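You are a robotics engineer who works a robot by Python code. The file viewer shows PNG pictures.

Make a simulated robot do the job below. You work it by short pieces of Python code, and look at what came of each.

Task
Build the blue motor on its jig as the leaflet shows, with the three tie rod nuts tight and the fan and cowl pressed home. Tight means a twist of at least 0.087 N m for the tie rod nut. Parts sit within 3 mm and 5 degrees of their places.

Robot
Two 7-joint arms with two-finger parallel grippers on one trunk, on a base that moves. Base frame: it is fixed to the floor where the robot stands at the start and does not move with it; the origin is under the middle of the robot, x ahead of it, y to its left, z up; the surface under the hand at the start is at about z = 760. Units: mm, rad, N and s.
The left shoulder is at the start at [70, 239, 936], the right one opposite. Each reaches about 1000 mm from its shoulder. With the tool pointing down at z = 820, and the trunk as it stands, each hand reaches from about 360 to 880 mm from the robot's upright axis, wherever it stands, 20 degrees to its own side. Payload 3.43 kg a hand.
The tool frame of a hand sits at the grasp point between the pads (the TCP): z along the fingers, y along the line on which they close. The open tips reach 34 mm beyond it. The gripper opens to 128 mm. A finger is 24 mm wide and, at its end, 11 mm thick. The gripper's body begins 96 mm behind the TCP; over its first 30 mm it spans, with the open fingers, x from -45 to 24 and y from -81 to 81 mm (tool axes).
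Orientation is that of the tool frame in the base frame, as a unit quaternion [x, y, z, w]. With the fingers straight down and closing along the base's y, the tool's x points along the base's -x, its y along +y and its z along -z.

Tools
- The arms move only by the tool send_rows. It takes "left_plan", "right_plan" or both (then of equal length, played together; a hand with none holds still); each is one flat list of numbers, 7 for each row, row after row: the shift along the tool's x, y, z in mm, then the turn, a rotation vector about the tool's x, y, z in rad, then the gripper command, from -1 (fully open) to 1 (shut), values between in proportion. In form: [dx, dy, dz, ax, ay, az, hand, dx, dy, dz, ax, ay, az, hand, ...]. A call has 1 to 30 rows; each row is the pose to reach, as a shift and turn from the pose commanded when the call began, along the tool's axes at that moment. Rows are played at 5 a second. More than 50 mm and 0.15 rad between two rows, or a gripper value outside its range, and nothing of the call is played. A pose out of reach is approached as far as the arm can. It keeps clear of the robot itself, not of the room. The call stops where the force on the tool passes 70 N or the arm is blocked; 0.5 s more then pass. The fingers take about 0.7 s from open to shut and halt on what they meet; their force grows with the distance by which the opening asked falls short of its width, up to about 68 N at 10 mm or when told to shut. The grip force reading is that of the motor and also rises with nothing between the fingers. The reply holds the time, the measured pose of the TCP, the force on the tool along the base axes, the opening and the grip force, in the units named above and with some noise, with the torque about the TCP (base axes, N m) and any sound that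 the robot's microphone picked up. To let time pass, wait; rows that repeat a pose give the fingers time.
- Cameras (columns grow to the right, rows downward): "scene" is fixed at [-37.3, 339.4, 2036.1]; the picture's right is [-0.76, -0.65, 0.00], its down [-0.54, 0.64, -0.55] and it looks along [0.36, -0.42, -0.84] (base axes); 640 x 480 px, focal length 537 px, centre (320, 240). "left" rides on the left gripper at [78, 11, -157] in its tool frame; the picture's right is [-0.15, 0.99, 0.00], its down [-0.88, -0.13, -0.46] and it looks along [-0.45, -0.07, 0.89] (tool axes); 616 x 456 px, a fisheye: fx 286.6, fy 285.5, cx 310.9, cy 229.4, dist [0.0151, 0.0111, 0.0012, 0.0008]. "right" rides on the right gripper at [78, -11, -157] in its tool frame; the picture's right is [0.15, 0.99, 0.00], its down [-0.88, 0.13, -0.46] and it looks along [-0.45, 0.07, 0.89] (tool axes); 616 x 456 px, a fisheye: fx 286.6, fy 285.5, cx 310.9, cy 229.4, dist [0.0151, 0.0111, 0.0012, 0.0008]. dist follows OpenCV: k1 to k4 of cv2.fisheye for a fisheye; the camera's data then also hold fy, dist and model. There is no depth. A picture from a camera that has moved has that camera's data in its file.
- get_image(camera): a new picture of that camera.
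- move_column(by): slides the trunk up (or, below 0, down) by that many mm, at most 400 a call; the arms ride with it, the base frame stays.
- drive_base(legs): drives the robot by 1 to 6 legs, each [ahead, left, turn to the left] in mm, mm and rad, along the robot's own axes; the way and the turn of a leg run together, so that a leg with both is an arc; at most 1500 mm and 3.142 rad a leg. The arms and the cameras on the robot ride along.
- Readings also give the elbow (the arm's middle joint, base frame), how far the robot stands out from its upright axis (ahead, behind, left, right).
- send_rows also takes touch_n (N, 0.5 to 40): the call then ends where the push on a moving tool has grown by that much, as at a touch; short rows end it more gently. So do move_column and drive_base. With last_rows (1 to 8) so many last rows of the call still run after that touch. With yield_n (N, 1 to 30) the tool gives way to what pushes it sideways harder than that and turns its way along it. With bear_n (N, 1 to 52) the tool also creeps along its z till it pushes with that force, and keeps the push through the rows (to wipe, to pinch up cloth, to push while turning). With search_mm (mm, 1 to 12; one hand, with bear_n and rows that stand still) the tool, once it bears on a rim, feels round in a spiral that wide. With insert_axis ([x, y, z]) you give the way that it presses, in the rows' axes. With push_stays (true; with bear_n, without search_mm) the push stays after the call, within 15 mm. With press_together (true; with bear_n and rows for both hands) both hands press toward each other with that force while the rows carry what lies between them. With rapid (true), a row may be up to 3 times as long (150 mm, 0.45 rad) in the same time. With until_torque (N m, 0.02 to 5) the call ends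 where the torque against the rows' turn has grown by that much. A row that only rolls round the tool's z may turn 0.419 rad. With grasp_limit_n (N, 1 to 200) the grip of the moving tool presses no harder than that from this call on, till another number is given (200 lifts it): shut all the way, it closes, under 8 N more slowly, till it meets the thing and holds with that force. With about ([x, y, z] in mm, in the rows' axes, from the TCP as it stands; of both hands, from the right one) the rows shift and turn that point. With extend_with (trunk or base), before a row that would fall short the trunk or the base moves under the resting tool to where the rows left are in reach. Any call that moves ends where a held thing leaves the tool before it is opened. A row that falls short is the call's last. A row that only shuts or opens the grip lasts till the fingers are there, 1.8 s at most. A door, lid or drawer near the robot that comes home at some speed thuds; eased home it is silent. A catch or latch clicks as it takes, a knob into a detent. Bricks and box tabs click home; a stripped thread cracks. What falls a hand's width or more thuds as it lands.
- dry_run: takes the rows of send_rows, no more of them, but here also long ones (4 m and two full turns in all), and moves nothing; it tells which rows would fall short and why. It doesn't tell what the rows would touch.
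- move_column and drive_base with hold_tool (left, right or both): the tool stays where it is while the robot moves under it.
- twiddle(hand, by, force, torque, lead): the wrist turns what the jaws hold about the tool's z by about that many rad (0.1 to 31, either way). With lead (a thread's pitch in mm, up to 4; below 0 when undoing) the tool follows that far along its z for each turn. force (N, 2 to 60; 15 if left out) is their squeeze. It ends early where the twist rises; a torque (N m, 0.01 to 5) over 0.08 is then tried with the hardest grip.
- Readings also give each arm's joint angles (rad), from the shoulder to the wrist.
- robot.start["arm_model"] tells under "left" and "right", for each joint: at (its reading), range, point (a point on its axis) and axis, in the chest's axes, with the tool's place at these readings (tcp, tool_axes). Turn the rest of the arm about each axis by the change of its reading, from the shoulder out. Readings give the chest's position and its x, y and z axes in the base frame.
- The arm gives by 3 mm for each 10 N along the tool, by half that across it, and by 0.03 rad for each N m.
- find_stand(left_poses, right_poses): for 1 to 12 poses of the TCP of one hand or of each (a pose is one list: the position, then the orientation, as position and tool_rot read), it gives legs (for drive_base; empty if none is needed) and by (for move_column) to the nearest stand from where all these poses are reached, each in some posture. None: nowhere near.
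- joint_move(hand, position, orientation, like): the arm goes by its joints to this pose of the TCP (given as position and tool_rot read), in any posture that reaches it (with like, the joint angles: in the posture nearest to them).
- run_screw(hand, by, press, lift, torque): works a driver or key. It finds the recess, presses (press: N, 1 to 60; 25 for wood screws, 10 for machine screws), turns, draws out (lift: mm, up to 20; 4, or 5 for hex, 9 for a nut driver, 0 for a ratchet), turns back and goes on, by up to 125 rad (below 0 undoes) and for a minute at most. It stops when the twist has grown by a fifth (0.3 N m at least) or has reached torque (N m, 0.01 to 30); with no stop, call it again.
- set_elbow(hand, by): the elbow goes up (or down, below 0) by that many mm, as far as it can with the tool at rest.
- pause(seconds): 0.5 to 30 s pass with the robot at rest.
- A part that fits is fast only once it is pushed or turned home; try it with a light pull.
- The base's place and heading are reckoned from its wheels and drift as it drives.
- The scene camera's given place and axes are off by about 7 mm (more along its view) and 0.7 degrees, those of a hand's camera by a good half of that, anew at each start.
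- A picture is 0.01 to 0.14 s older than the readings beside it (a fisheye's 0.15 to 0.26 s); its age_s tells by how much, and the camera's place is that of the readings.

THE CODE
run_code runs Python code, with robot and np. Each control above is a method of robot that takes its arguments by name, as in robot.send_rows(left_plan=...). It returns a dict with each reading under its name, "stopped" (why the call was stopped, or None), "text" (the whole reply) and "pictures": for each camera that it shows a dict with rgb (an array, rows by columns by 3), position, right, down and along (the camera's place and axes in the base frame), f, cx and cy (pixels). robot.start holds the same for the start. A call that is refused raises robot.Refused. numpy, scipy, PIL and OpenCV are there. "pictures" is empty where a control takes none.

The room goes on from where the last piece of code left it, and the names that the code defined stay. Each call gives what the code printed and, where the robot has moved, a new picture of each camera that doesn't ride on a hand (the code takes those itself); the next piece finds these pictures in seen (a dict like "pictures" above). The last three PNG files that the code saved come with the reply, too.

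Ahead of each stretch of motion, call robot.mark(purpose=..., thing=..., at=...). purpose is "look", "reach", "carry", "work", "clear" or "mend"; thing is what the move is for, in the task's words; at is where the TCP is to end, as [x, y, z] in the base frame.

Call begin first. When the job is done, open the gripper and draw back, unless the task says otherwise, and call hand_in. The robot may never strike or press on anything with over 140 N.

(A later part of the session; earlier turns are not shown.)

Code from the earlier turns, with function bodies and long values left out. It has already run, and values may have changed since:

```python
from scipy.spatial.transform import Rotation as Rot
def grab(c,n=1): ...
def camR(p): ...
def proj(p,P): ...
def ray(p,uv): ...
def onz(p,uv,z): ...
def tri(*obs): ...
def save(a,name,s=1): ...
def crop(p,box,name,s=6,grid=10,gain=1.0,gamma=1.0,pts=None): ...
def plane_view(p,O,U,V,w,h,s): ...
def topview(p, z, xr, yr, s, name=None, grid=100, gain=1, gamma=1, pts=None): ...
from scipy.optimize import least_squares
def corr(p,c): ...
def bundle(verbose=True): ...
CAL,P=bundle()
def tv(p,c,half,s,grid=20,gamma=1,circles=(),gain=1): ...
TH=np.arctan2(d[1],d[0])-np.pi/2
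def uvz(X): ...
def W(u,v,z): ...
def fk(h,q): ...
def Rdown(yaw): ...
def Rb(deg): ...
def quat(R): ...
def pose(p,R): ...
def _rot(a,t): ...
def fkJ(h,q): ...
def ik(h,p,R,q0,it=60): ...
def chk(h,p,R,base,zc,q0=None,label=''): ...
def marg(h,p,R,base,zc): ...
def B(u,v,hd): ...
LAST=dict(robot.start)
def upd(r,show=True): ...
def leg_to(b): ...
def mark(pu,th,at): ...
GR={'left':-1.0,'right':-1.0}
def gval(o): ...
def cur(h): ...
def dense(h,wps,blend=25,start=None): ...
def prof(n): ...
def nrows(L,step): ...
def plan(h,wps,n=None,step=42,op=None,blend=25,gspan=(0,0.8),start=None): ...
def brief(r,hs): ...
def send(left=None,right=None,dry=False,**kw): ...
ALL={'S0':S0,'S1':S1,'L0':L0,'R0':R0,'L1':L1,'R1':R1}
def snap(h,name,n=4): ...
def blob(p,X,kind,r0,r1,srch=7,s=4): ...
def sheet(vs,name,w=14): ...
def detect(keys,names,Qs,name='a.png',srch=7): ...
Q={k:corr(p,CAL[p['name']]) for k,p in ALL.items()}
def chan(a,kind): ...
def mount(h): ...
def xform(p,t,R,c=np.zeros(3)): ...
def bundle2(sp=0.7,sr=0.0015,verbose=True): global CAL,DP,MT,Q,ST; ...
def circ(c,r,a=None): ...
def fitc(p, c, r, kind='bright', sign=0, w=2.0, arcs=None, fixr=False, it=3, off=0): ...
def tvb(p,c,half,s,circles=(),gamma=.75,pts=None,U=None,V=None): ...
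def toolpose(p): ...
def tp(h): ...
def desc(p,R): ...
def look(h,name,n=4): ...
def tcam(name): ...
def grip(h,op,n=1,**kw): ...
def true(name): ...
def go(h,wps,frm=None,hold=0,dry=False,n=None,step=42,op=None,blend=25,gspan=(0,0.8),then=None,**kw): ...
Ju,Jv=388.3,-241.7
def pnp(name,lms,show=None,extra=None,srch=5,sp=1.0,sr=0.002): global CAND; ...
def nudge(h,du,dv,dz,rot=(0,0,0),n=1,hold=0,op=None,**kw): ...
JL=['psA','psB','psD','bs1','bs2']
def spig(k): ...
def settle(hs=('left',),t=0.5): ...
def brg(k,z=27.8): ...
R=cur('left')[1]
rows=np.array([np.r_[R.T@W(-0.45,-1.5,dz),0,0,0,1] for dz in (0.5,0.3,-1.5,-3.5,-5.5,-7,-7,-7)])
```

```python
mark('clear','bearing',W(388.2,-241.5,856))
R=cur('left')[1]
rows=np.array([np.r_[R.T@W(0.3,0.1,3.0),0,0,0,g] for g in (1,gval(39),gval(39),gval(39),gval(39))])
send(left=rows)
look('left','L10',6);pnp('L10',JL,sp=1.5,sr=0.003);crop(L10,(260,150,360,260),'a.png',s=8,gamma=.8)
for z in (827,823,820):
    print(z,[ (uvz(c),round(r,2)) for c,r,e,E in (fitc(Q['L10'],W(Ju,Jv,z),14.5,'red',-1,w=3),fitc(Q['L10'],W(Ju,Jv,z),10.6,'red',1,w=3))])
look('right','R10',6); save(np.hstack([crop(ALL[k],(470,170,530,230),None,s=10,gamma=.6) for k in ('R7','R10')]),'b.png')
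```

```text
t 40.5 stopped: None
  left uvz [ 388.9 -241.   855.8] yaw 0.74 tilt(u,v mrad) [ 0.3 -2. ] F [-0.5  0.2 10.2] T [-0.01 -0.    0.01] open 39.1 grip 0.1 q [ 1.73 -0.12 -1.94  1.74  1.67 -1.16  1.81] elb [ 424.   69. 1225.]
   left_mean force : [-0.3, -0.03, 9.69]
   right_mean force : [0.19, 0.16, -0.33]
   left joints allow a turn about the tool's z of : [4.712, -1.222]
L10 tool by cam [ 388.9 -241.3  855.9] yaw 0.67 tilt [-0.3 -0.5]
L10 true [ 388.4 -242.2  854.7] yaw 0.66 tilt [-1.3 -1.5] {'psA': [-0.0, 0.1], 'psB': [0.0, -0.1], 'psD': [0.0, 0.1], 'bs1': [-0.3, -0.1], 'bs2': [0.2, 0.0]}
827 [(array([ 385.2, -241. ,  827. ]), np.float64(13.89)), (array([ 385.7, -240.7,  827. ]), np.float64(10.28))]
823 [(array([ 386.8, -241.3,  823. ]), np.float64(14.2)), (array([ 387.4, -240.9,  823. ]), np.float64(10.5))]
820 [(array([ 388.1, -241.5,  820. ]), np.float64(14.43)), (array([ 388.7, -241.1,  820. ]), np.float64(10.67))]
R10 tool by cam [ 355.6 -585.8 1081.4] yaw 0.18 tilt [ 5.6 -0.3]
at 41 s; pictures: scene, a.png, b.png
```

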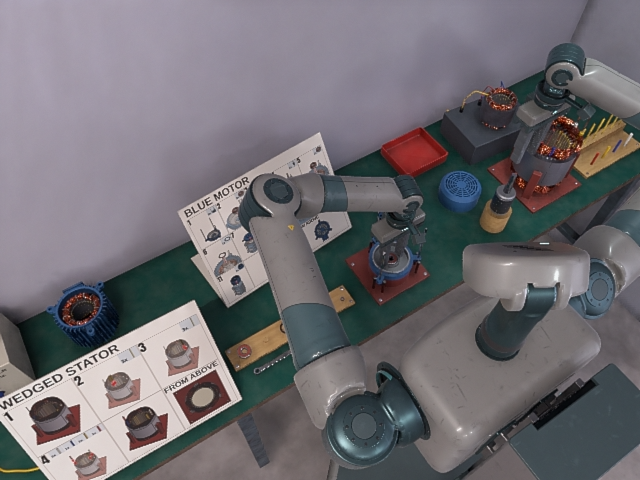

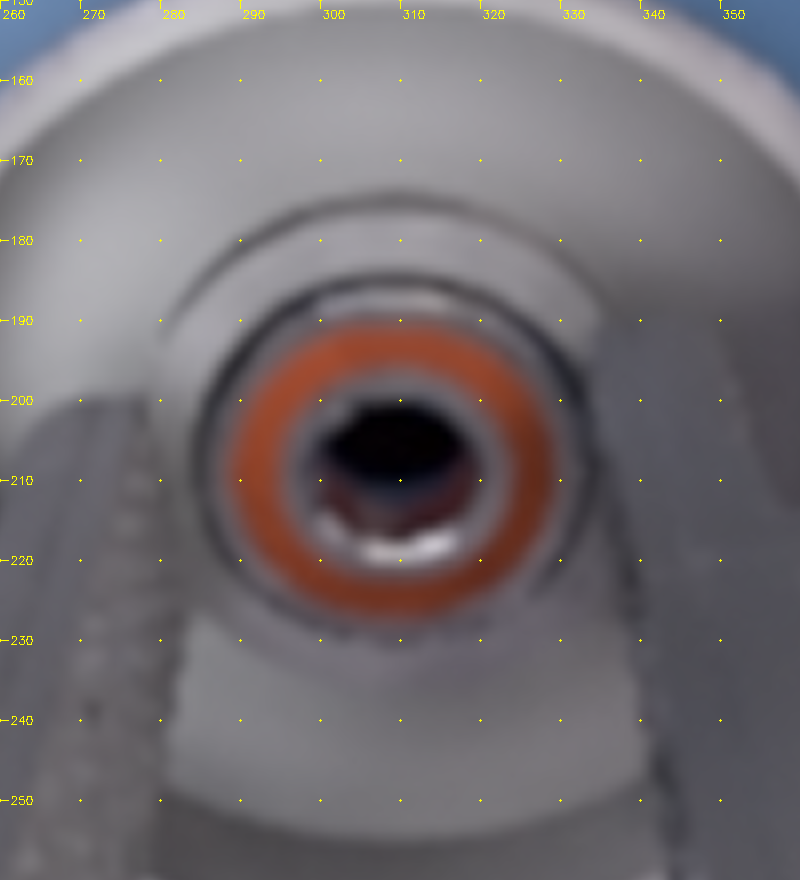

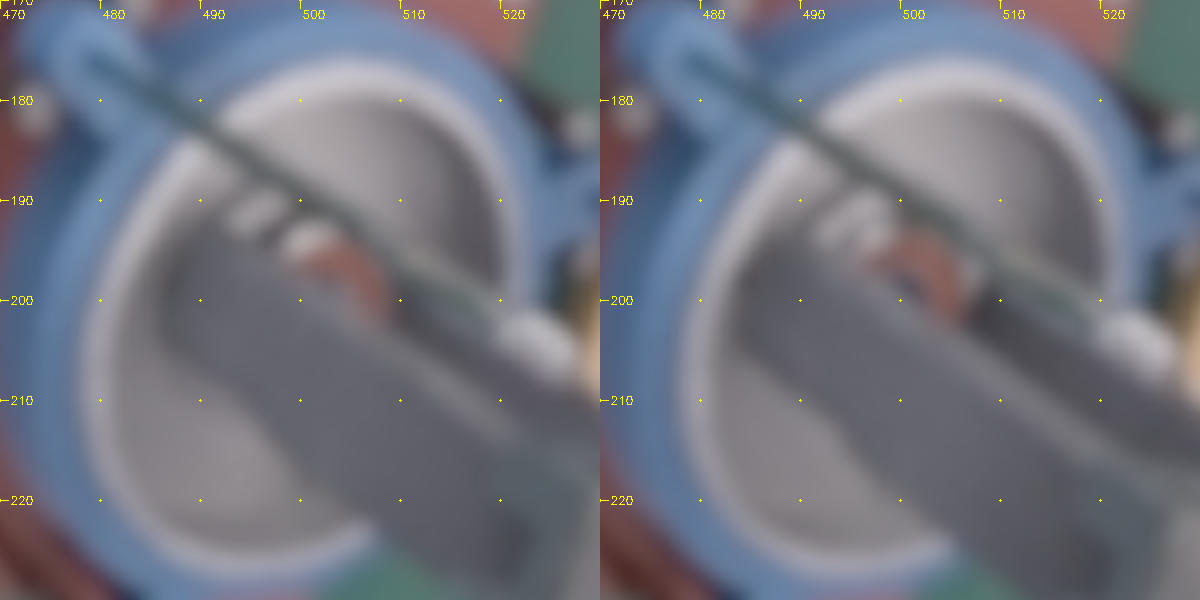

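```python
print('box',uvz(onz(Q['L0'],[(464,226),(488,165)],760)), uvz(tri((Q['L0'],(526,185)),(Q['L1'],(559.5,110.5)))[0]))
H=(P['hL1']+P['hL2']+P['hL3'])/3; Hu,Hv,Hz=uvz(H); print(Hu,Hv,Hz)
wp=[(W(388.4,-242,1010),Rb(0.6)),(W(430,-100,1095),Rb(0.6)),(W(615,400,1100),Rb(0.8)),(W(Hu-5,Hv-5,1060),Rb(0.8)),(W(Hu,Hv,915),Rb(0.8))]
print(len(plan('left',wp,step=46)))
go('left',wp,frm='L10',step=46,op=128,gspan=(0.3,0.8),dry=True)
b=LAST['robot x, y, heading']
chk('left',W(Hu,Hv,835),Rb(0),b,1166)
for yaw in (-180,180):
    q=chk('left',W(Hu,Hv,1060),Rb(0),b,1166)
    for f in (0.25,0.5,0.75,1):
        q=chk('left',W(Hu,Hv,1110)*(1-f)+f*W(Ju,Jv,1110),Rb(yaw*f),b,1166,q0=q)
    q=chk('left',W(Ju,Jv,900),Rb(yaw),b,1166,q0=q)
```

```text
box [[734.1 665.1 760. ]
 [585.3 667.7 760. ]] [577.7 609.6 952.2]
656.1 495.5 861.0
27
every row is in reach
 left err 0.0 margin 0.41 j3 [ 1.61  0.74 -2.15  0.68  2.03 -1.26 -0.15] elbow [ 339.  419. 1161.]
 left err 0.0 margin 0.41 j6 [ 1.94  0.72 -2.16  0.63  2.   -1.6  -0.17] elbow [ 330.  410. 1272.]
 left err 0.0 margin 0.43 j6 [ 2.16  0.81 -2.09  1.39  1.97 -1.58 -0.31] elbow [ 276.  439. 1330.]
 left err 0.0 margin 0.50 j6 [ 2.15  0.66 -1.95  1.74  2.02 -1.51 -0.6 ] elbow [ 309.  389. 1353.]
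 left err 0.0 margin 0.55 j6 [ 2.09  0.35 -1.77  1.82  2.05 -1.46 -0.97] elbow [ 366.  268. 1369.]
 left err 0.0 margin 0.35 j2 [ 2.03 -0.05 -1.6   1.64  2.03 -1.5  -1.48] elbow [ 388.   96. 1356.]
 left err 0.0 margin 0.32 j2 [ 1.73 -0.09 -1.82  1.74  1.69 -1.29 -1.35] elbow [ 426.   82. 1227.]
 left err 0.0 margin 0.41 j6 [ 1.94  0.72 -2.16  0.63  2.   -1.6  -0.17] elbow [ 330.  410. 1272.]
 left err 0.0 margin 0.35 j3 [ 2.23  0.78 -2.22  1.39  2.04 -1.52  1.23] elbow [ 273.  431. 1349.]
 left err 0.0 margin 0.35 j3 [ 2.32  0.59 -2.22  1.74  2.16 -1.34  2.45] elbow [ 289.  365. 1406.]
 left err 17.7 margin 0.00 j3 [ 2.65 -0.05 -2.57  1.82  2.86 -0.9   3.  ] elbow [ 229.  112. 1532.]
 left err 245.7 margin 0.00 j2 [ 2.76 -0.4  -2.57  1.47  2.86 -1.21  3.  ] elbow [ 174.  -34. 1517.]
 left err 259.5 margin 0.00 j2 [ 2.56 -0.4  -2.57  1.75  2.86 -0.53  3.  ] elbow [ 241.  -34. 1476.]
at 41 s; pictures: scene
```

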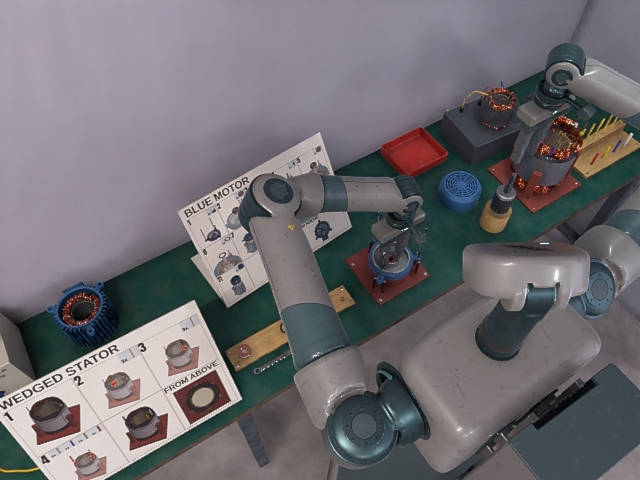

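```python
mark('reach','stator housing',W(Hu,Hv,835))
go('left',wp,frm='L10',step=46,op=128,gspan=(0.3,0.8),hold=1)
look('left','L11',6); save(L11['rgb'],'a.png',2); save(tvb(Q['L11'],H,95,6,(55,62.5),gamma=.6),'b.png')
```

```text
t 47.3 stopped: None
  left uvz [654.8 495.3 911.5] yaw 0.87 tilt(u,v mrad) [-6.2  1. ] F [-0.4  0.1  0.4] T [ 0.03  0.03 -0.04] open 127.8 grip 0.1 q [ 1.63  0.82 -1.8   0.76  1.74 -1.47 -0.06] elb [ 319.  439. 1180.]
   left joints allow a turn about the tool's z of : [2.793, -2.967]
L11 tool by cam [655.9 496.9 912.6] yaw 0.87 tilt [-4.9 -0.2]
at 47 s; pictures: scene, a.png, b.png
```

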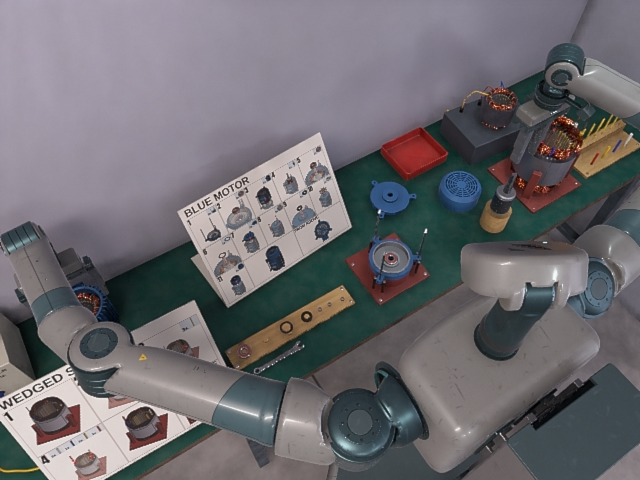

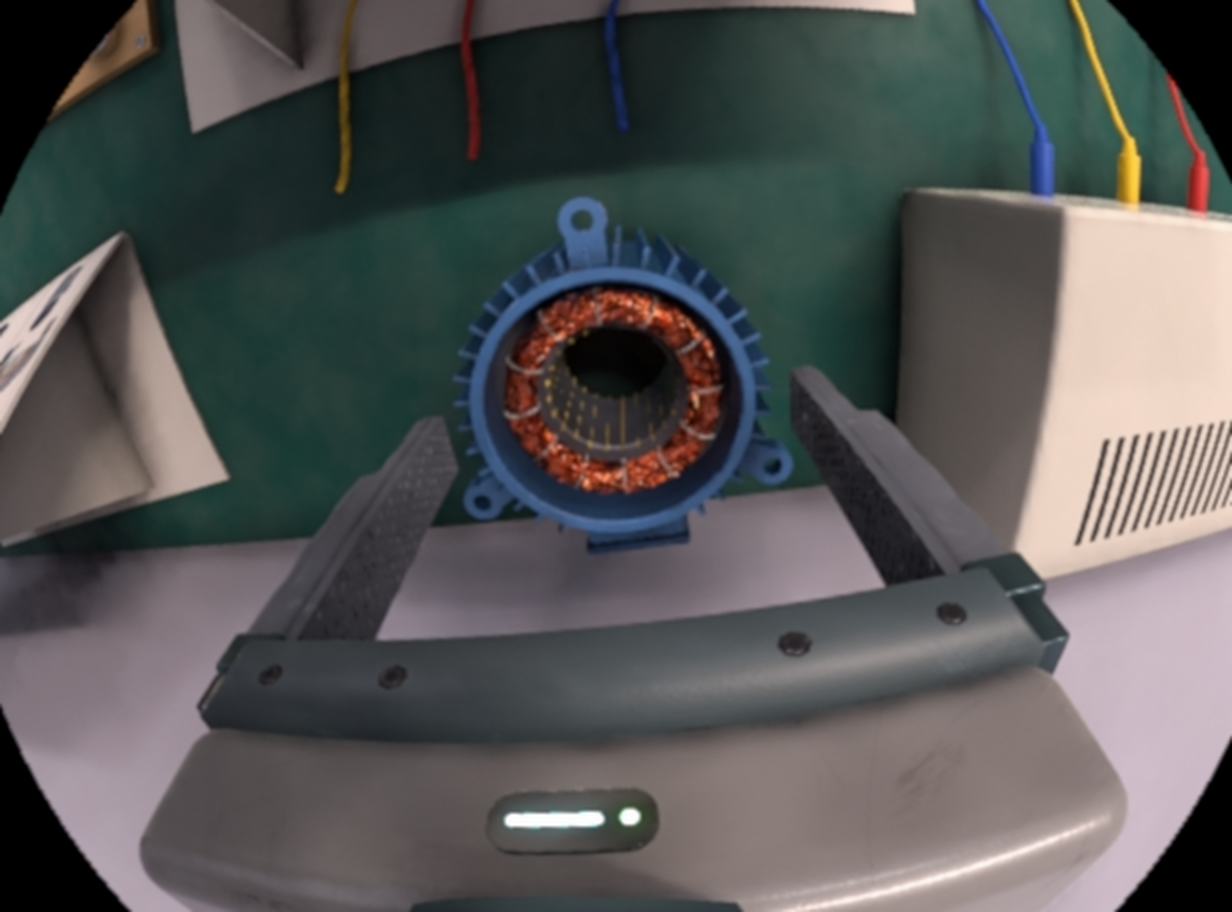

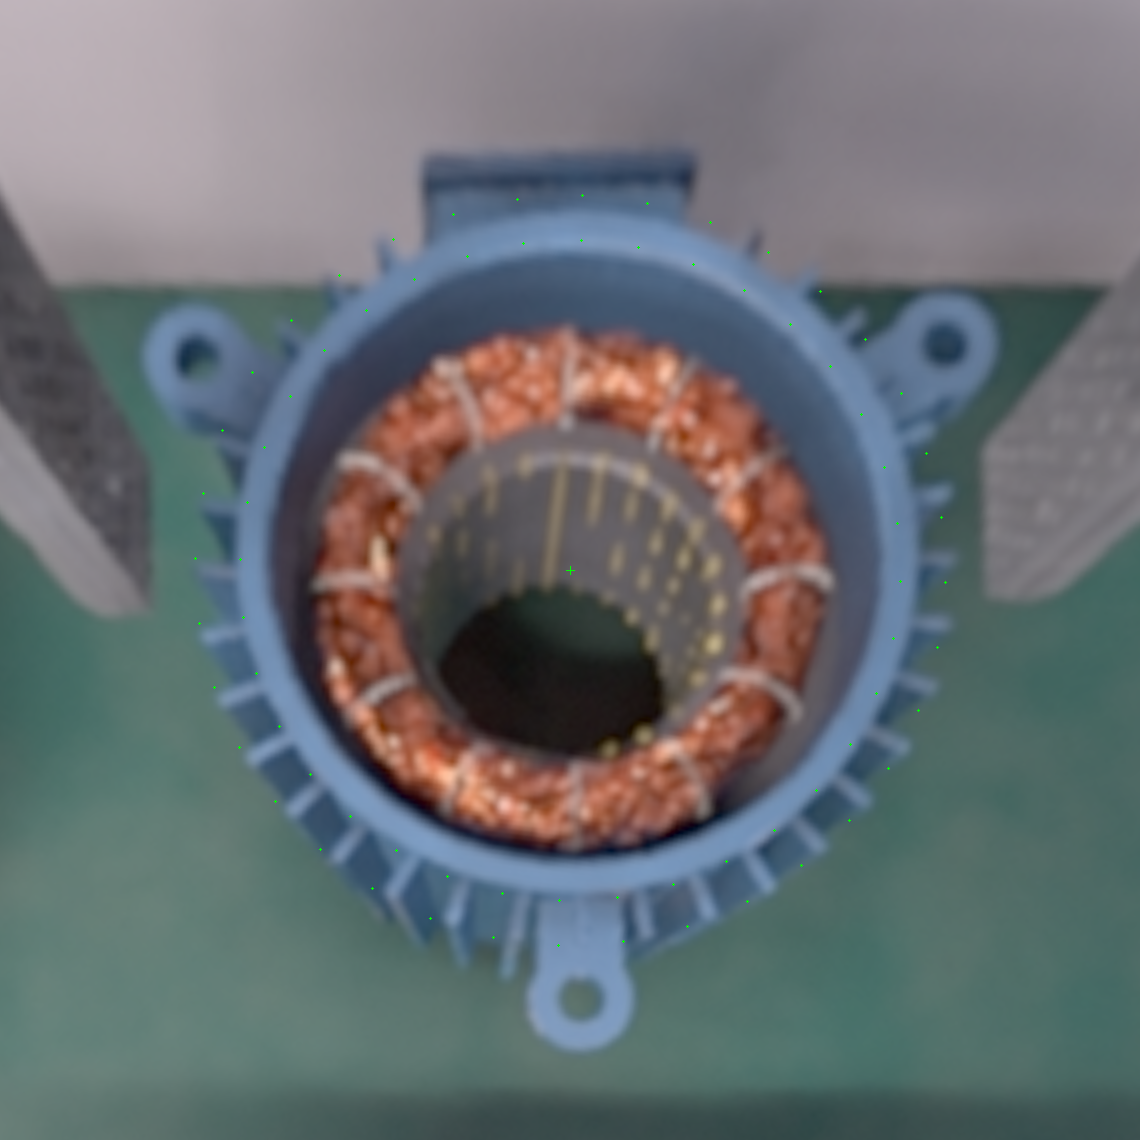

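```python
def lugs(q,c0,ang0,z,R=72,rr=(3.9,9),show=None,kind='grey'):
    out=[];vs=[]
    for i in range(3):
        a=ang0+i*2*np.pi/3; c=np.array([c0[0]+R*np.cos(a),c0[1]+R*np.sin(a),z])
        c1,r1,e1,E1=fitc(q,c,rr[1],kind,-1,w=2.5,arcs=[(-105,105)],off=a)
        c2,r2,e2,E2=fitc(q,c1,rr[0],'lum',0,w=1.2)
        out.append((c1,c2,r1,r2)); vs.append(tvb(q,c1,14,14,pts=np.vstack([E1,E2])))
    if show: save(np.hstack(vs),show)
    return out
o=lugs(Q['L11'],H+W(0.7,-0.7,0),TH+np.pi+0.014,861,show='a.png')
for x in o: print(uvz(x[0]),uvz(x[1]),np.round(x[2:],2))
Hc=np.mean([x[1] for x in o],0); print(uvz(Hc),uvz(np.mean([x[0] for x in o],0)),[np.linalg.norm(x[1]-Hc).round(2) for x in o],[np.degrees(np.arctan2(*(x[1]-Hc)[1::-1])-TH).round(2) for x in o])
for z in (864,866,868):
    c,r,e,E=fitc(Q['L11'],np.r_[Hc[:2],z],50,'lum',1,w=2.5); print(uvz(c),r,e)
print(desc(*true('L11')))
```

```text
[584.9 493.7 861. ] [584.7 493.7 861. ] [9.73 3.83]
[693.8 432.9 861. ] [693.8 433.1 861. ] [10.25  3.67]
[692.  558.1 861. ] [691.5 557.8 861. ] [9.93 3.69]
[656.7 494.8 861. ] [656.9 494.9 861. ] [np.float64(72.0), np.float64(72.08), np.float64(71.93)] [np.float64(180.94), np.float64(-58.97), np.float64(61.04)]
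[657.3 494.9 864. ] 50.231989701144414 0.12441658549582257
[656.5 495.  866. ] 49.73717421082256 0.1217388315811192
[655.7 495.2 868. ] 49.25133200563467 0.12330935504802909
[655.7 497.  912.6] yaw 0.86 tilt [-5.1  0.1]
at 47 s; pictures: a.png
```

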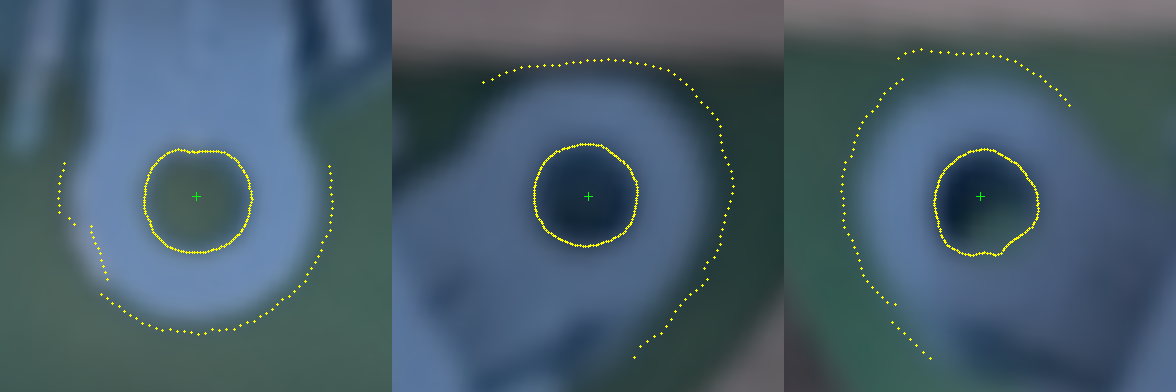

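```python
go('left',[(W(656.7,494.8,903),Rb(1.0)),(W(656.7,494.8,840),Rb(1.0))],frm='L11',step=8,blend=2,touch_n=8)
look('left','L12',4); save(L12['rgb'],'a.png',2)
```

```text
t 49.0 stopped: stopped in row 5 (left hand): the force on the tool changed by as much as was asked; the commanded pose now lies on the row's line, as far along as the tool got
  left uvz [658.  494.  898.7] yaw 0.99 tilt(u,v mrad) [ 2.  12.5] F [-0.8  0.1  1.7] T [0.1  0.   0.05] open 127.8 grip 0.1 q [ 1.6   0.82 -1.79  0.77  1.72 -1.44 -0.04] elb [ 320.  440. 1174.]
   left joints allow a turn about the tool's z of : [2.967, -2.967]
   stopped in row 5 (left hand) : the force on the tool changed by as much as was asked; the commanded pose now lies on the row's line, as far along as the tool got
L12 tool by cam [657.7 495.2 899.9] yaw 0.97 tilt [ 2.4 11. ]
at 49 s; pictures: scene, a.png
```

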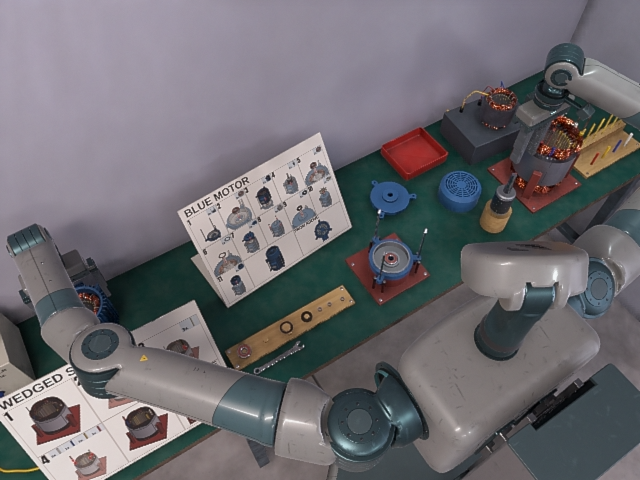

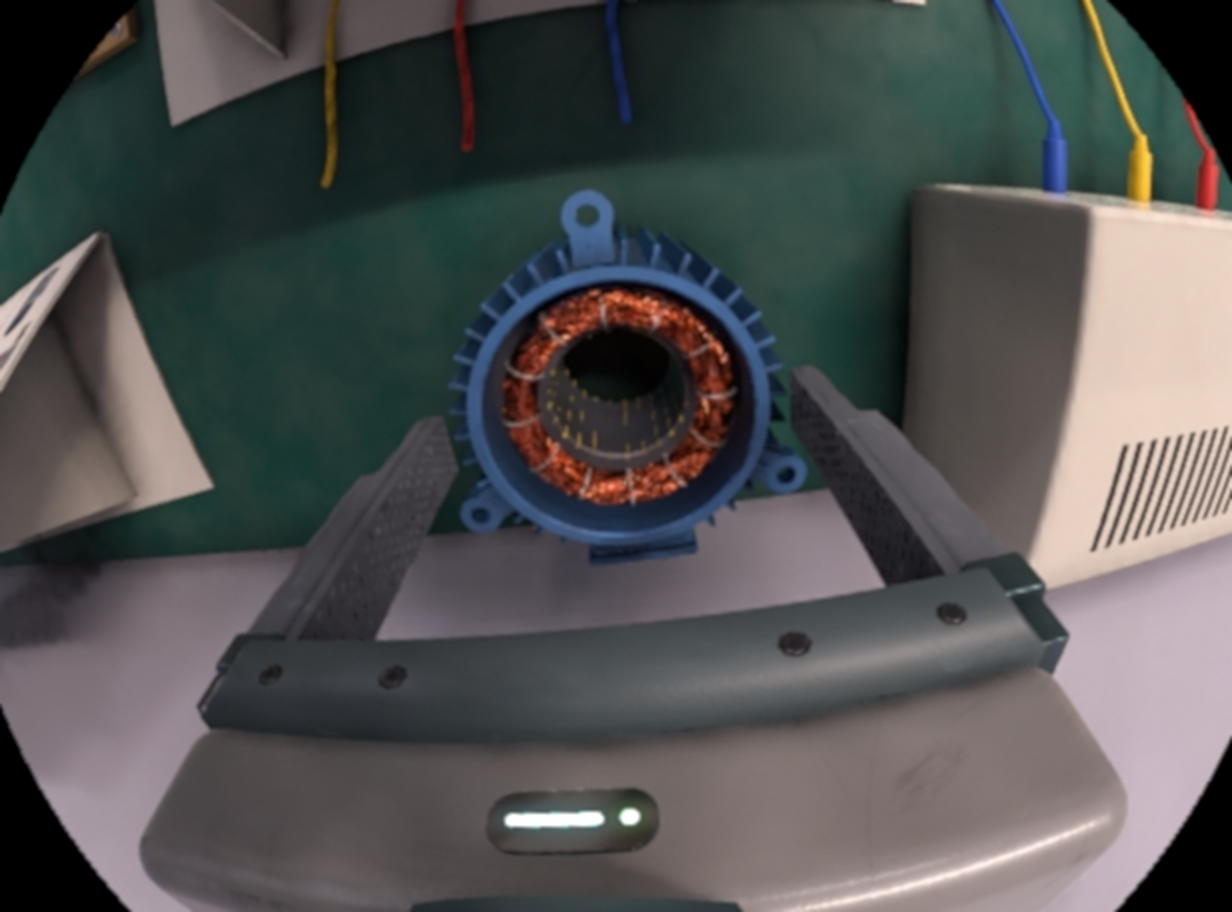

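```python
def holes(q,guess,r=3.75,w=2.0,sign=0,kind='lum',show=None):
    out=[];vs=[]
    for c in guess:
        Y=blob(q,c,'dark',0,r,srch=4)[1]
        c2,r2,e2,E2=fitc(q,Y,r,kind,sign,w=1.2); out.append(c2); vs.append(tvb(q,c2,14,12,pts=E2))
    if show: save(np.hstack(vs),show)
    return np.array(out)
def tripose(q,uvs,c0,ang0,R=72,tilt=None):
    # level triangle of holes: centre, yaw
    f=lambda x:circ(x[:3],R,x[3]+np.arange(3)*2*np.pi/3)
    s=least_squares(lambda x:(proj(q,f(x))-uvs).ravel(),np.r_[c0,ang0]); return s.x[:3],s.x[3],s.fun.round(2)
settle()
look('left','L12',4)
hs=holes(Q['L12'],circ(Hc,72,TH+np.pi+0.0175+np.arange(3)*2*np.pi/3),show='a.png')
c,a,e=tripose(Q['L12'],proj(Q['L12'],hs),Hc,TH+np.pi); t,R=true('L12'); print(uvz(c),np.degrees(a-TH),e,'in tool',R.T@(c-t))
save(np.hstack([crop(L12,(195,170,265,260),None,s=10,gamma=.6),crop(L12,(360,150,430,240),None,s=10,gamma=.6)]),'b.png')
```

```text
t 49.5 stopped: None
  left uvz [657.6 494.1 898.9] yaw 0.76 tilt(u,v mrad) [6.9 7.2] F [0.4 1.2 3.6] T [ 0.19 -0.04 -0.06] open 127.8 grip 0.0 q [ 1.6   0.82 -1.79  0.78  1.72 -1.44 -0.04] elb [ 321.  443. 1175.]
   left_mean force : [0.64, -0.47, 2.54]
   right_mean force : [-0.42, -0.21, -0.05]
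L12 tool by cam [657.5 494.8 898.5] yaw 0.68 tilt [4.6 8.1]
[656.4 495.9 859.1] 180.7016903524964 [-0.05 -0.05  0.09 -0.04 -0.02  0.09] in tool [ 1.099  0.642 39.486]
at 50 s; pictures: scene, a.png, b.png
```

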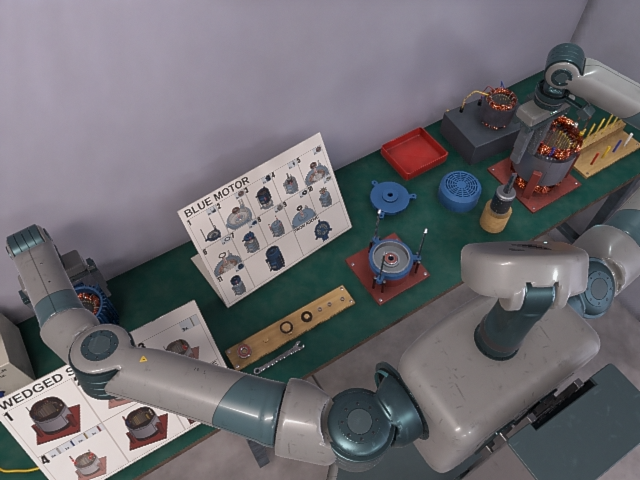

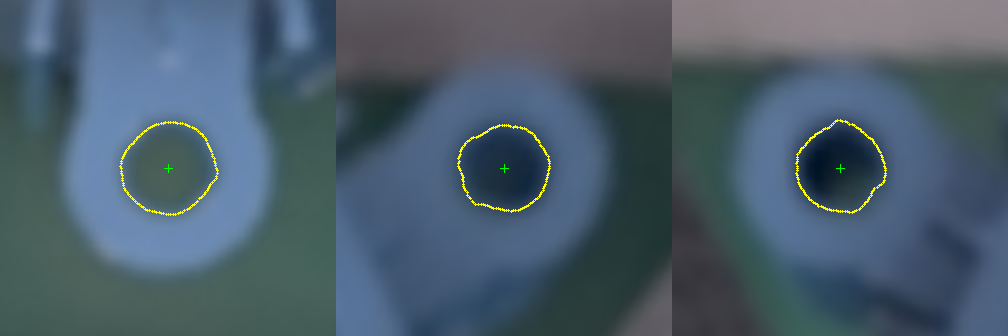

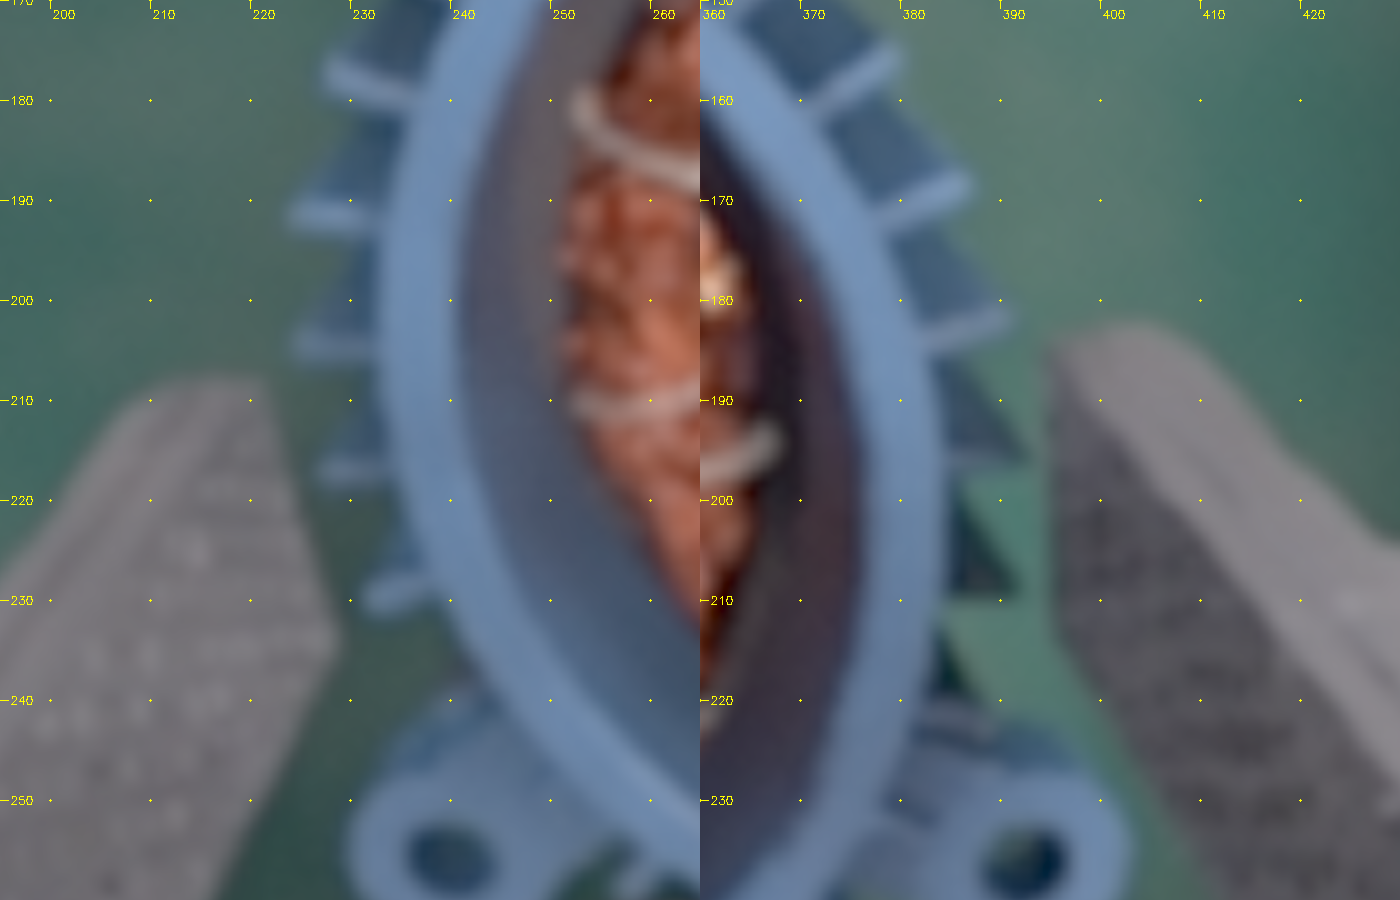

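```python
q=tcam('L12')
for z in (37.5,39.5,41.5,43.5):
    X=onz(q,[(226.6,217.5),(393.3,196.3),(224,204.5),(391.8,209.8),(231.3,230.3),(391,181.3),(223.8,191.2),(387.3,168),(227.3,177),(380,155.3)],z); 
    s=least_squares(lambda x:np.hypot(X[:,0]-x[0],X[:,1]-x[1])-x[2],[0,0,62]); print(z,X[:2].round(1).tolist(),s.x)
print(onz(q,[(224.9,220.8),(394.8,198.7)],34))
o=lugs(Q['L12'],c,a,c[2])
save(tvb(Q['L12'],c,90,6,(56,63),gamma=.6),'a.png')
```

```text
37.5 [[1.4, -62.6, 37.5], [0.9, 63.6, 37.5]] [ 1.285  0.418 63.056]
39.5 [[0.6, -63.4, 39.5], [0.1, 64.1, 39.5]] [ 0.459  0.277 63.71 ]
41.5 [[-0.3, -64.2, 41.5], [-0.8, 64.6, 41.5]] [-0.367  0.136 64.364]
43.5 [[-1.1, -65.0, 43.5], [-1.6, 65.1, 43.5]] [-1.193 -0.005 65.018]
[[  0.359 -63.328  34.   ]
 [  0.322  63.759  34.   ]]
at 50 s; pictures: a.png
```

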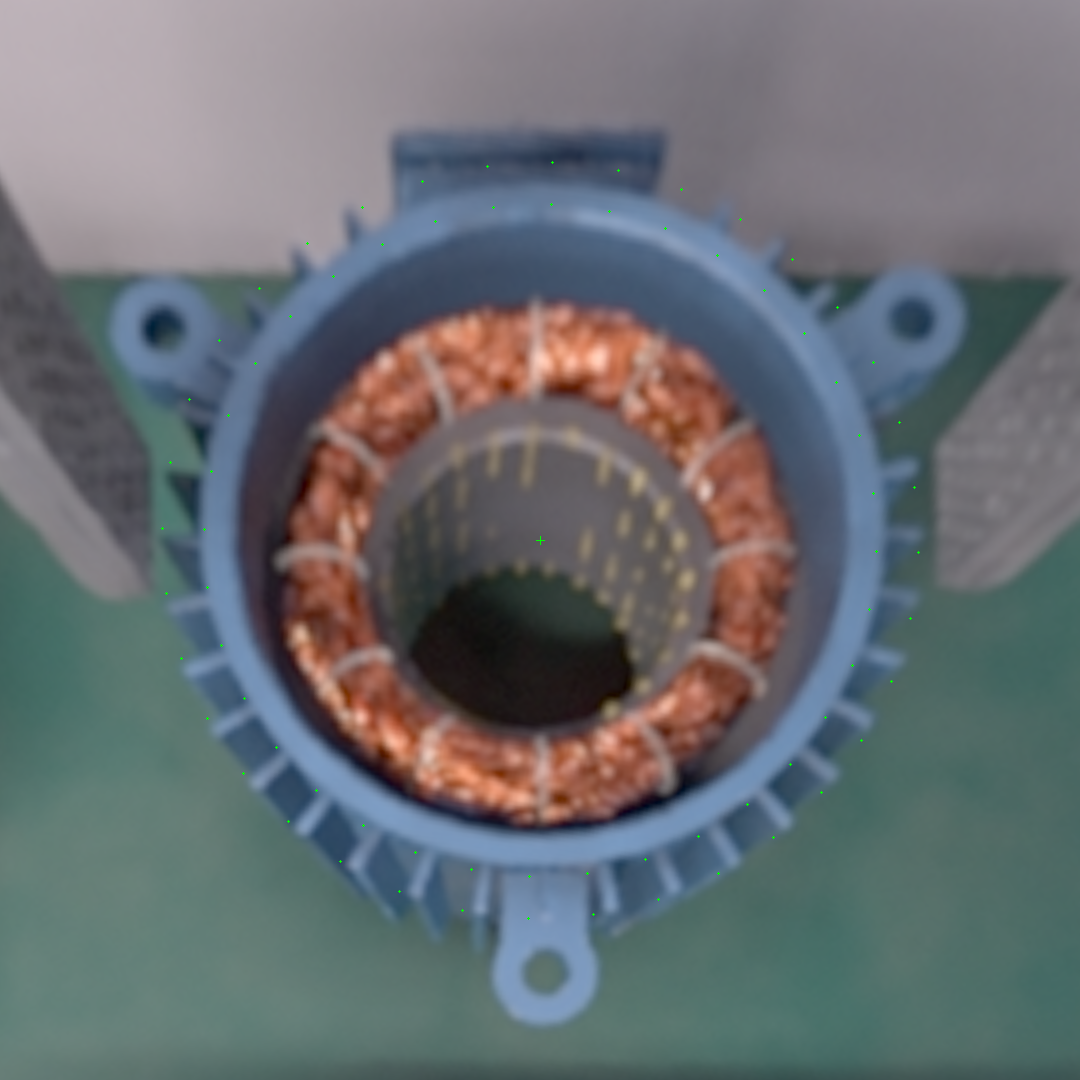

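```python
def path(h,ds,rot=(0,0,0),op=None,**kw):
    R=cur(h)[1]; g=GR[h] if op is None else gval(op)
    return send(**{h:np.array([np.r_[R.T@W(*d[:3]),R.T@W(*rot),g if len(d)<4 else gval(d[3])] for d in ds])},**kw)
path('left',[(-0.8,0.85,dz) for dz in (1.0,-1,-3,-6,-11,-19,-27,-35,-43,-51,-56,-58)],touch_n=7)
look('left','L13',4); save(L13['rgb'],'a.png',2)
```

```text
t 52.9 stopped: None
  left uvz [657.3 494.9 841.4] yaw 0.87 tilt(u,v mrad) [5.6 3. ] F [0.7 1.1 0.5] T [-0.03  0.04  0.  ] open 127.9 grip 0.5 q [ 1.5   0.8  -1.75  0.73  1.71 -1.36 -0.07] elb [ 324.  435. 1138.]
   left joints allow a turn about the tool's z of : [2.793, -3.142]
L13 tool by cam [657.2 495.1 841.2] yaw 0.77 tilt [4.8 3.1]
at 53 s; pictures: scene, a.png
```

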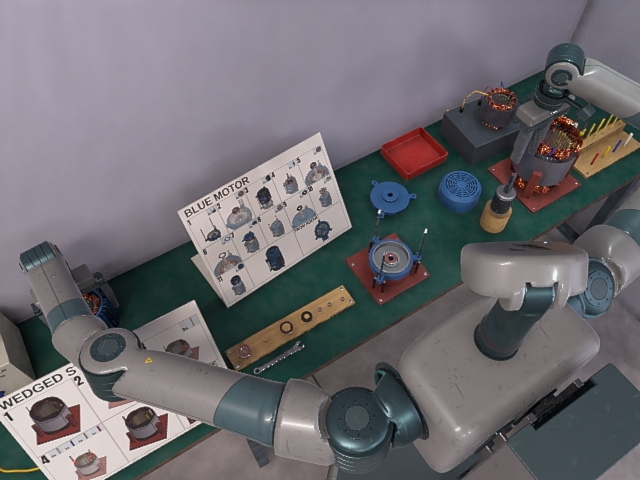

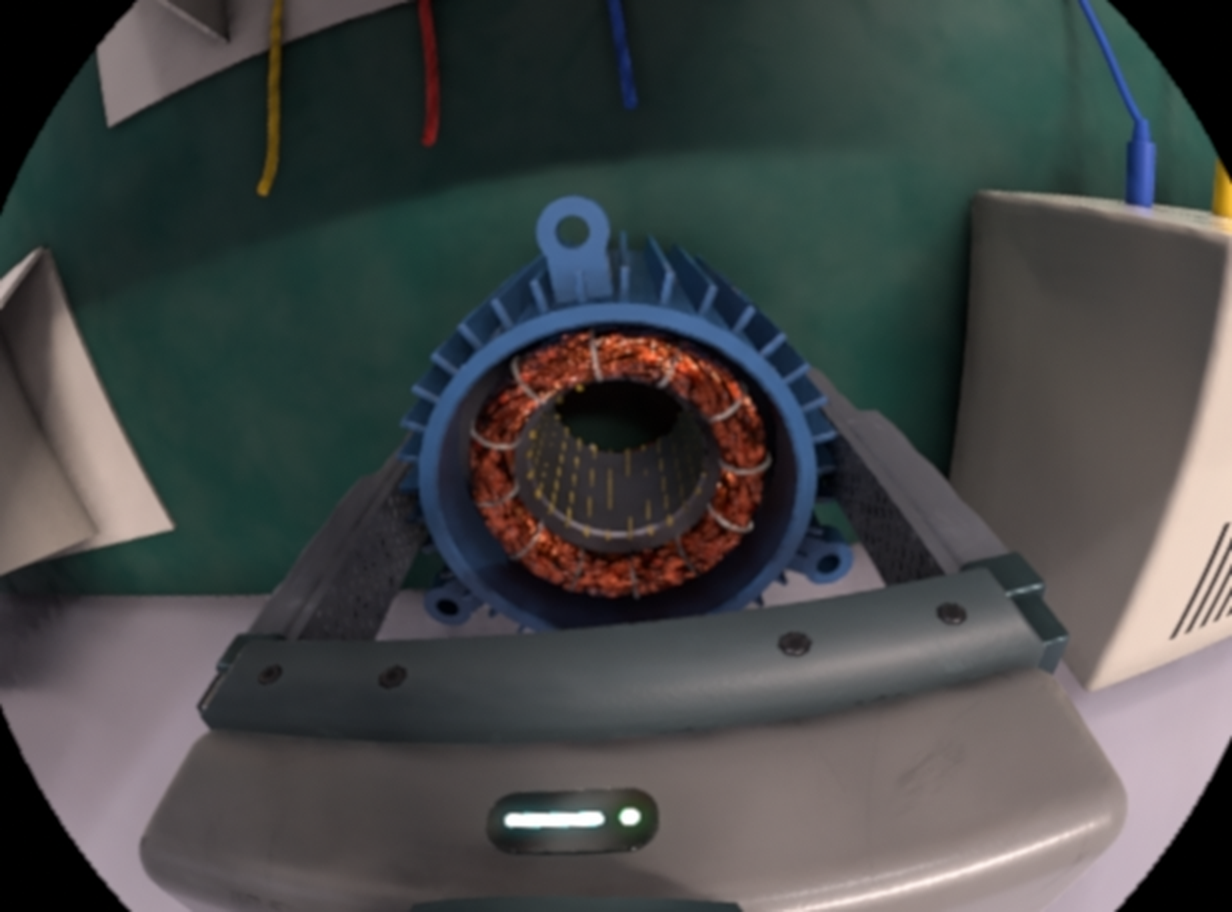

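```python
grip('left',0,n=3,grasp_limit_n=200)
look('left','L14',6)
def hous_in_tool(k,z=-18,show=None):
    q=tcam(k); hs=holes(q,circ([1,0,z],72,np.arange(3)*2*np.pi/3),show=show); uv=proj(q,hs)
    f=lambda x:x[:3]+Rot.from_rotvec(x[3:]).apply(circ([0,0,0],72,np.arange(3)*2*np.pi/3))
    s=least_squares(lambda x:np.r_[(proj(q,f(x))-uv).ravel()/0.15,x[3:5]/0.01],np.r_[1,0,z,0,0,0]); print('housing in tool',s.x[:3],s.x[3:]*1000,s.fun.round(2),uv.round(2).tolist()); return s.x
hx=hous_in_tool('L14',show='a.png')
```

```text
t 54.4 stopped: None
  left uvz [658.  495.9 840.7] yaw 0.52 tilt(u,v mrad) [3.9 0.6] F [ 7.1 -0.3 -0.1] T [ 0.6  -0.08 -0.38] open 126.1 grip 68.1 q [ 1.49  0.79 -1.75  0.72  1.72 -1.37 -0.08] elb [ 324.  431. 1138.]
   left_mean force : [0.73, 1.58, 1.91]
   right_mean force : [0.01, -0.12, 0.2]
   left joints allow a turn about the tool's z of : [2.793, -3.142]
L14 tool by cam [658.3 495.1 839.5] yaw 0.50 tilt [4.3 0.4]
housing in tool [ -0.137  -0.103 -20.221] [ 2.682  1.508 -0.821] [-0.03 -0.15 -0.16  0.12  0.2   0.05  0.27  0.15] [[283.64, 116.32], [413.75, 284.38], [221.31, 305.84]]
at 54 s; pictures: scene, a.png
```

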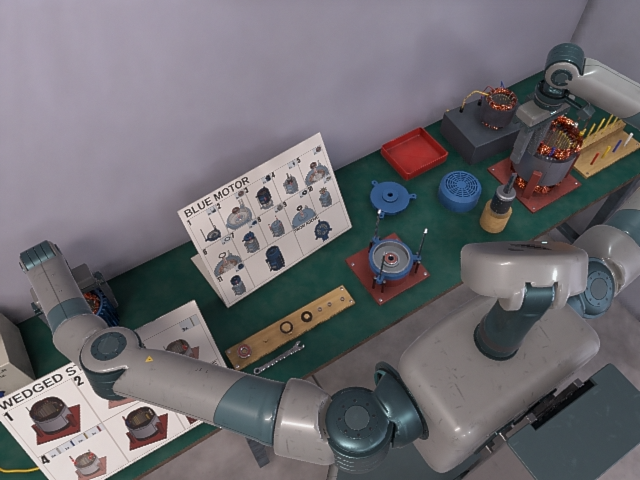

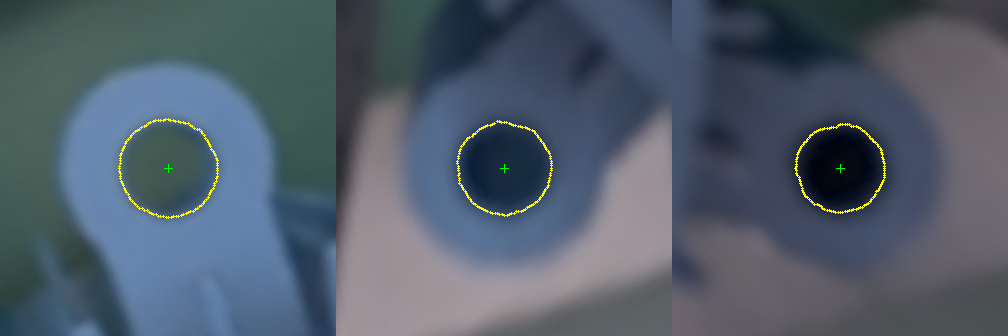

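```python
mark('carry','stator housing',W(Ju,Jv,904))
go('left',[(W(656,495,930),Rb(0.5)),(W(600,430,1125),Rb(-10))],frm='L14',step=32,hold=1)
look('left','L15',4); hx=hous_in_tool('L15',z=-20); save(L15['rgb'],'a.png',2)
```

```text
t 58.2 stopped: None
  left uvz [ 599.3  429.8 1126. ] yaw -9.42 tilt(u,v mrad) [-1.8 -2.1] F [ -0.8  -0.2 -28. ] T [0.02 0.03 0.01] open 126.1 grip 67.6 q [ 1.97  0.92 -1.72  1.16  1.72 -1.82  0.07] elb [ 269.  472. 1279.]
   left joints allow a turn about the tool's z of : [2.967, -2.967]
L15 tool by cam [ 599.5  429.7 1125.8] yaw -9.41 tilt [-2.3 -2.4]
housing in tool [ -0.001  -0.092 -20.195] [ 2.256 -3.039 -0.77 ] [ 0.01  0.26  0.32 -0.14 -0.32 -0.17  0.23 -0.3 ] [[283.69, 115.91], [413.78, 284.41], [221.29, 305.83]]
at 58 s; pictures: scene, a.png
```

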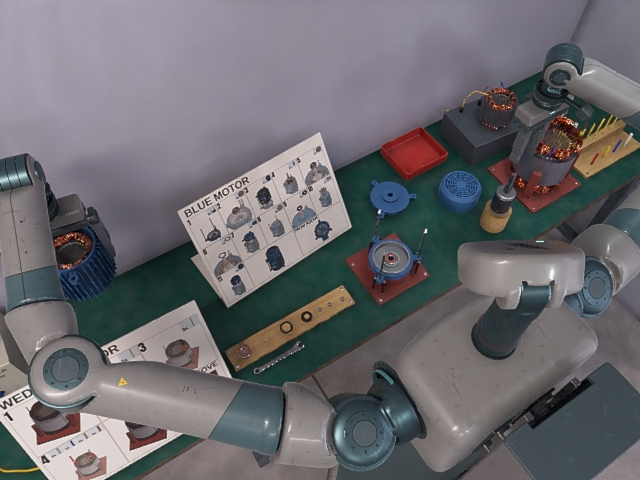

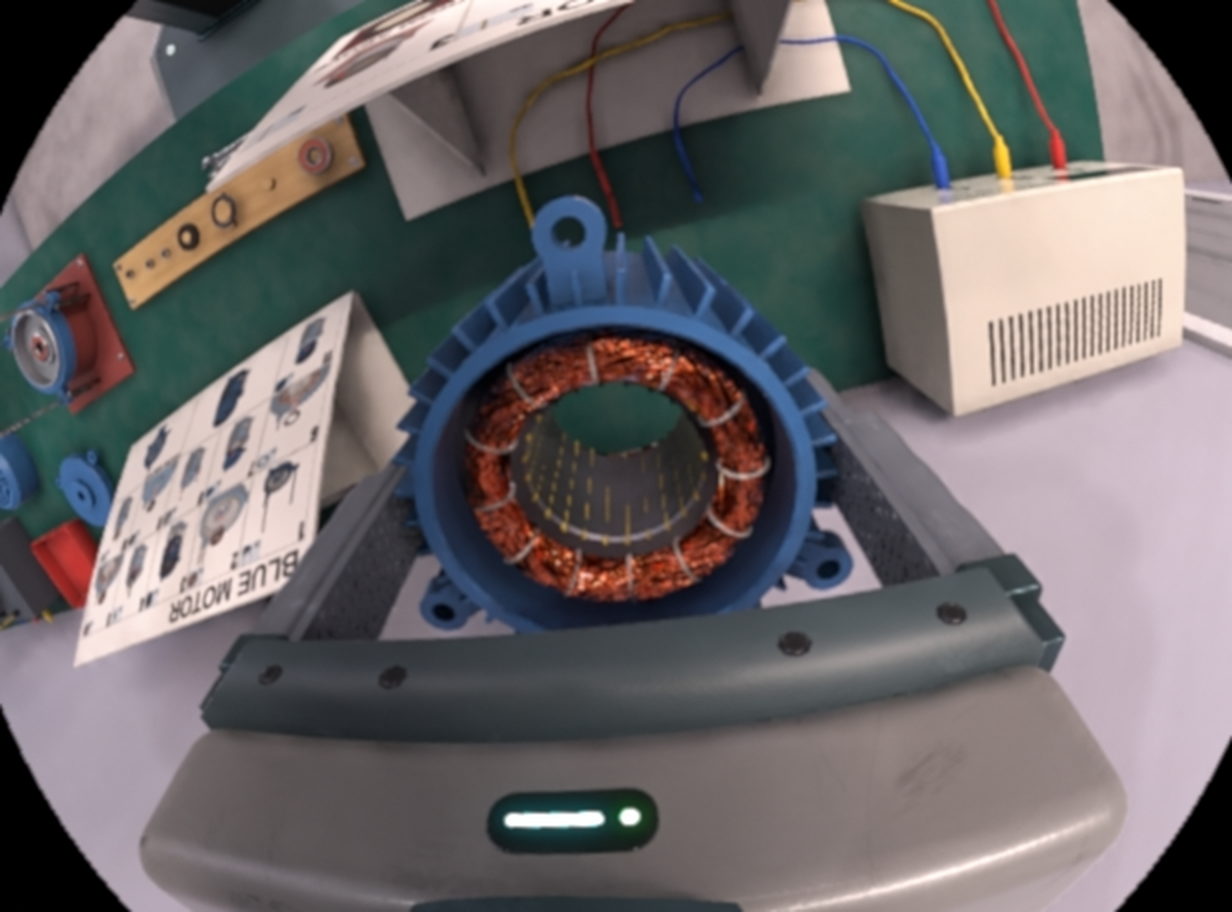

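```python
wp=[(W(490,100,1125),Rb(-95)),(W(388.4,-241.7,1110),Rb(-180)),(W(388.4,-241.7,1048),Rb(-180))]
print(len(plan('left',wp,step=40)))
go('left',wp,step=40,dry=True)
go('left',wp,step=40,hold=1 if len(plan('left',wp,step=40))<30 else 0)
look('left','L16',4); hx=hous_in_tool('L16',z=-20); save(L16['rgb'],'a.png',2)
look('right','R16',4);save(R16['rgb'],'b.png',2)
```

```text
29
every row is in reach
t 65.9 stopped: None
  left uvz [ 385.5 -241.5 1045.9] yaw 179.82 tilt(u,v mrad) [3.3 4.6] F [ -0.2  -0.7 -28.6] T [ 0.01 -0.03  0.04] open 126.1 grip 67.8 q [ 1.77 -0.05 -1.47  1.73  1.78 -1.63 -1.35] elb [ 423.   95. 1258.]
   left joints allow a turn about the tool's z of : [1.571, -4.887]
L16 tool by cam [ 386.4 -239.7 1046.8] yaw 179.80 tilt [2.  5.1]
housing in tool [ -0.167  -0.089 -20.286] [ 2.34   3.348 -0.395] [-0.03 -0.29 -0.33  0.21  0.39  0.13  0.23  0.33] [[283.71, 116.43], [413.78, 284.45], [221.29, 305.81]]
R16 tool by cam [ 355.5 -587.2 1081.2] yaw 0.11 tilt [2.8 1.4]
at 66 s; pictures: scene, a.png, b.png
```

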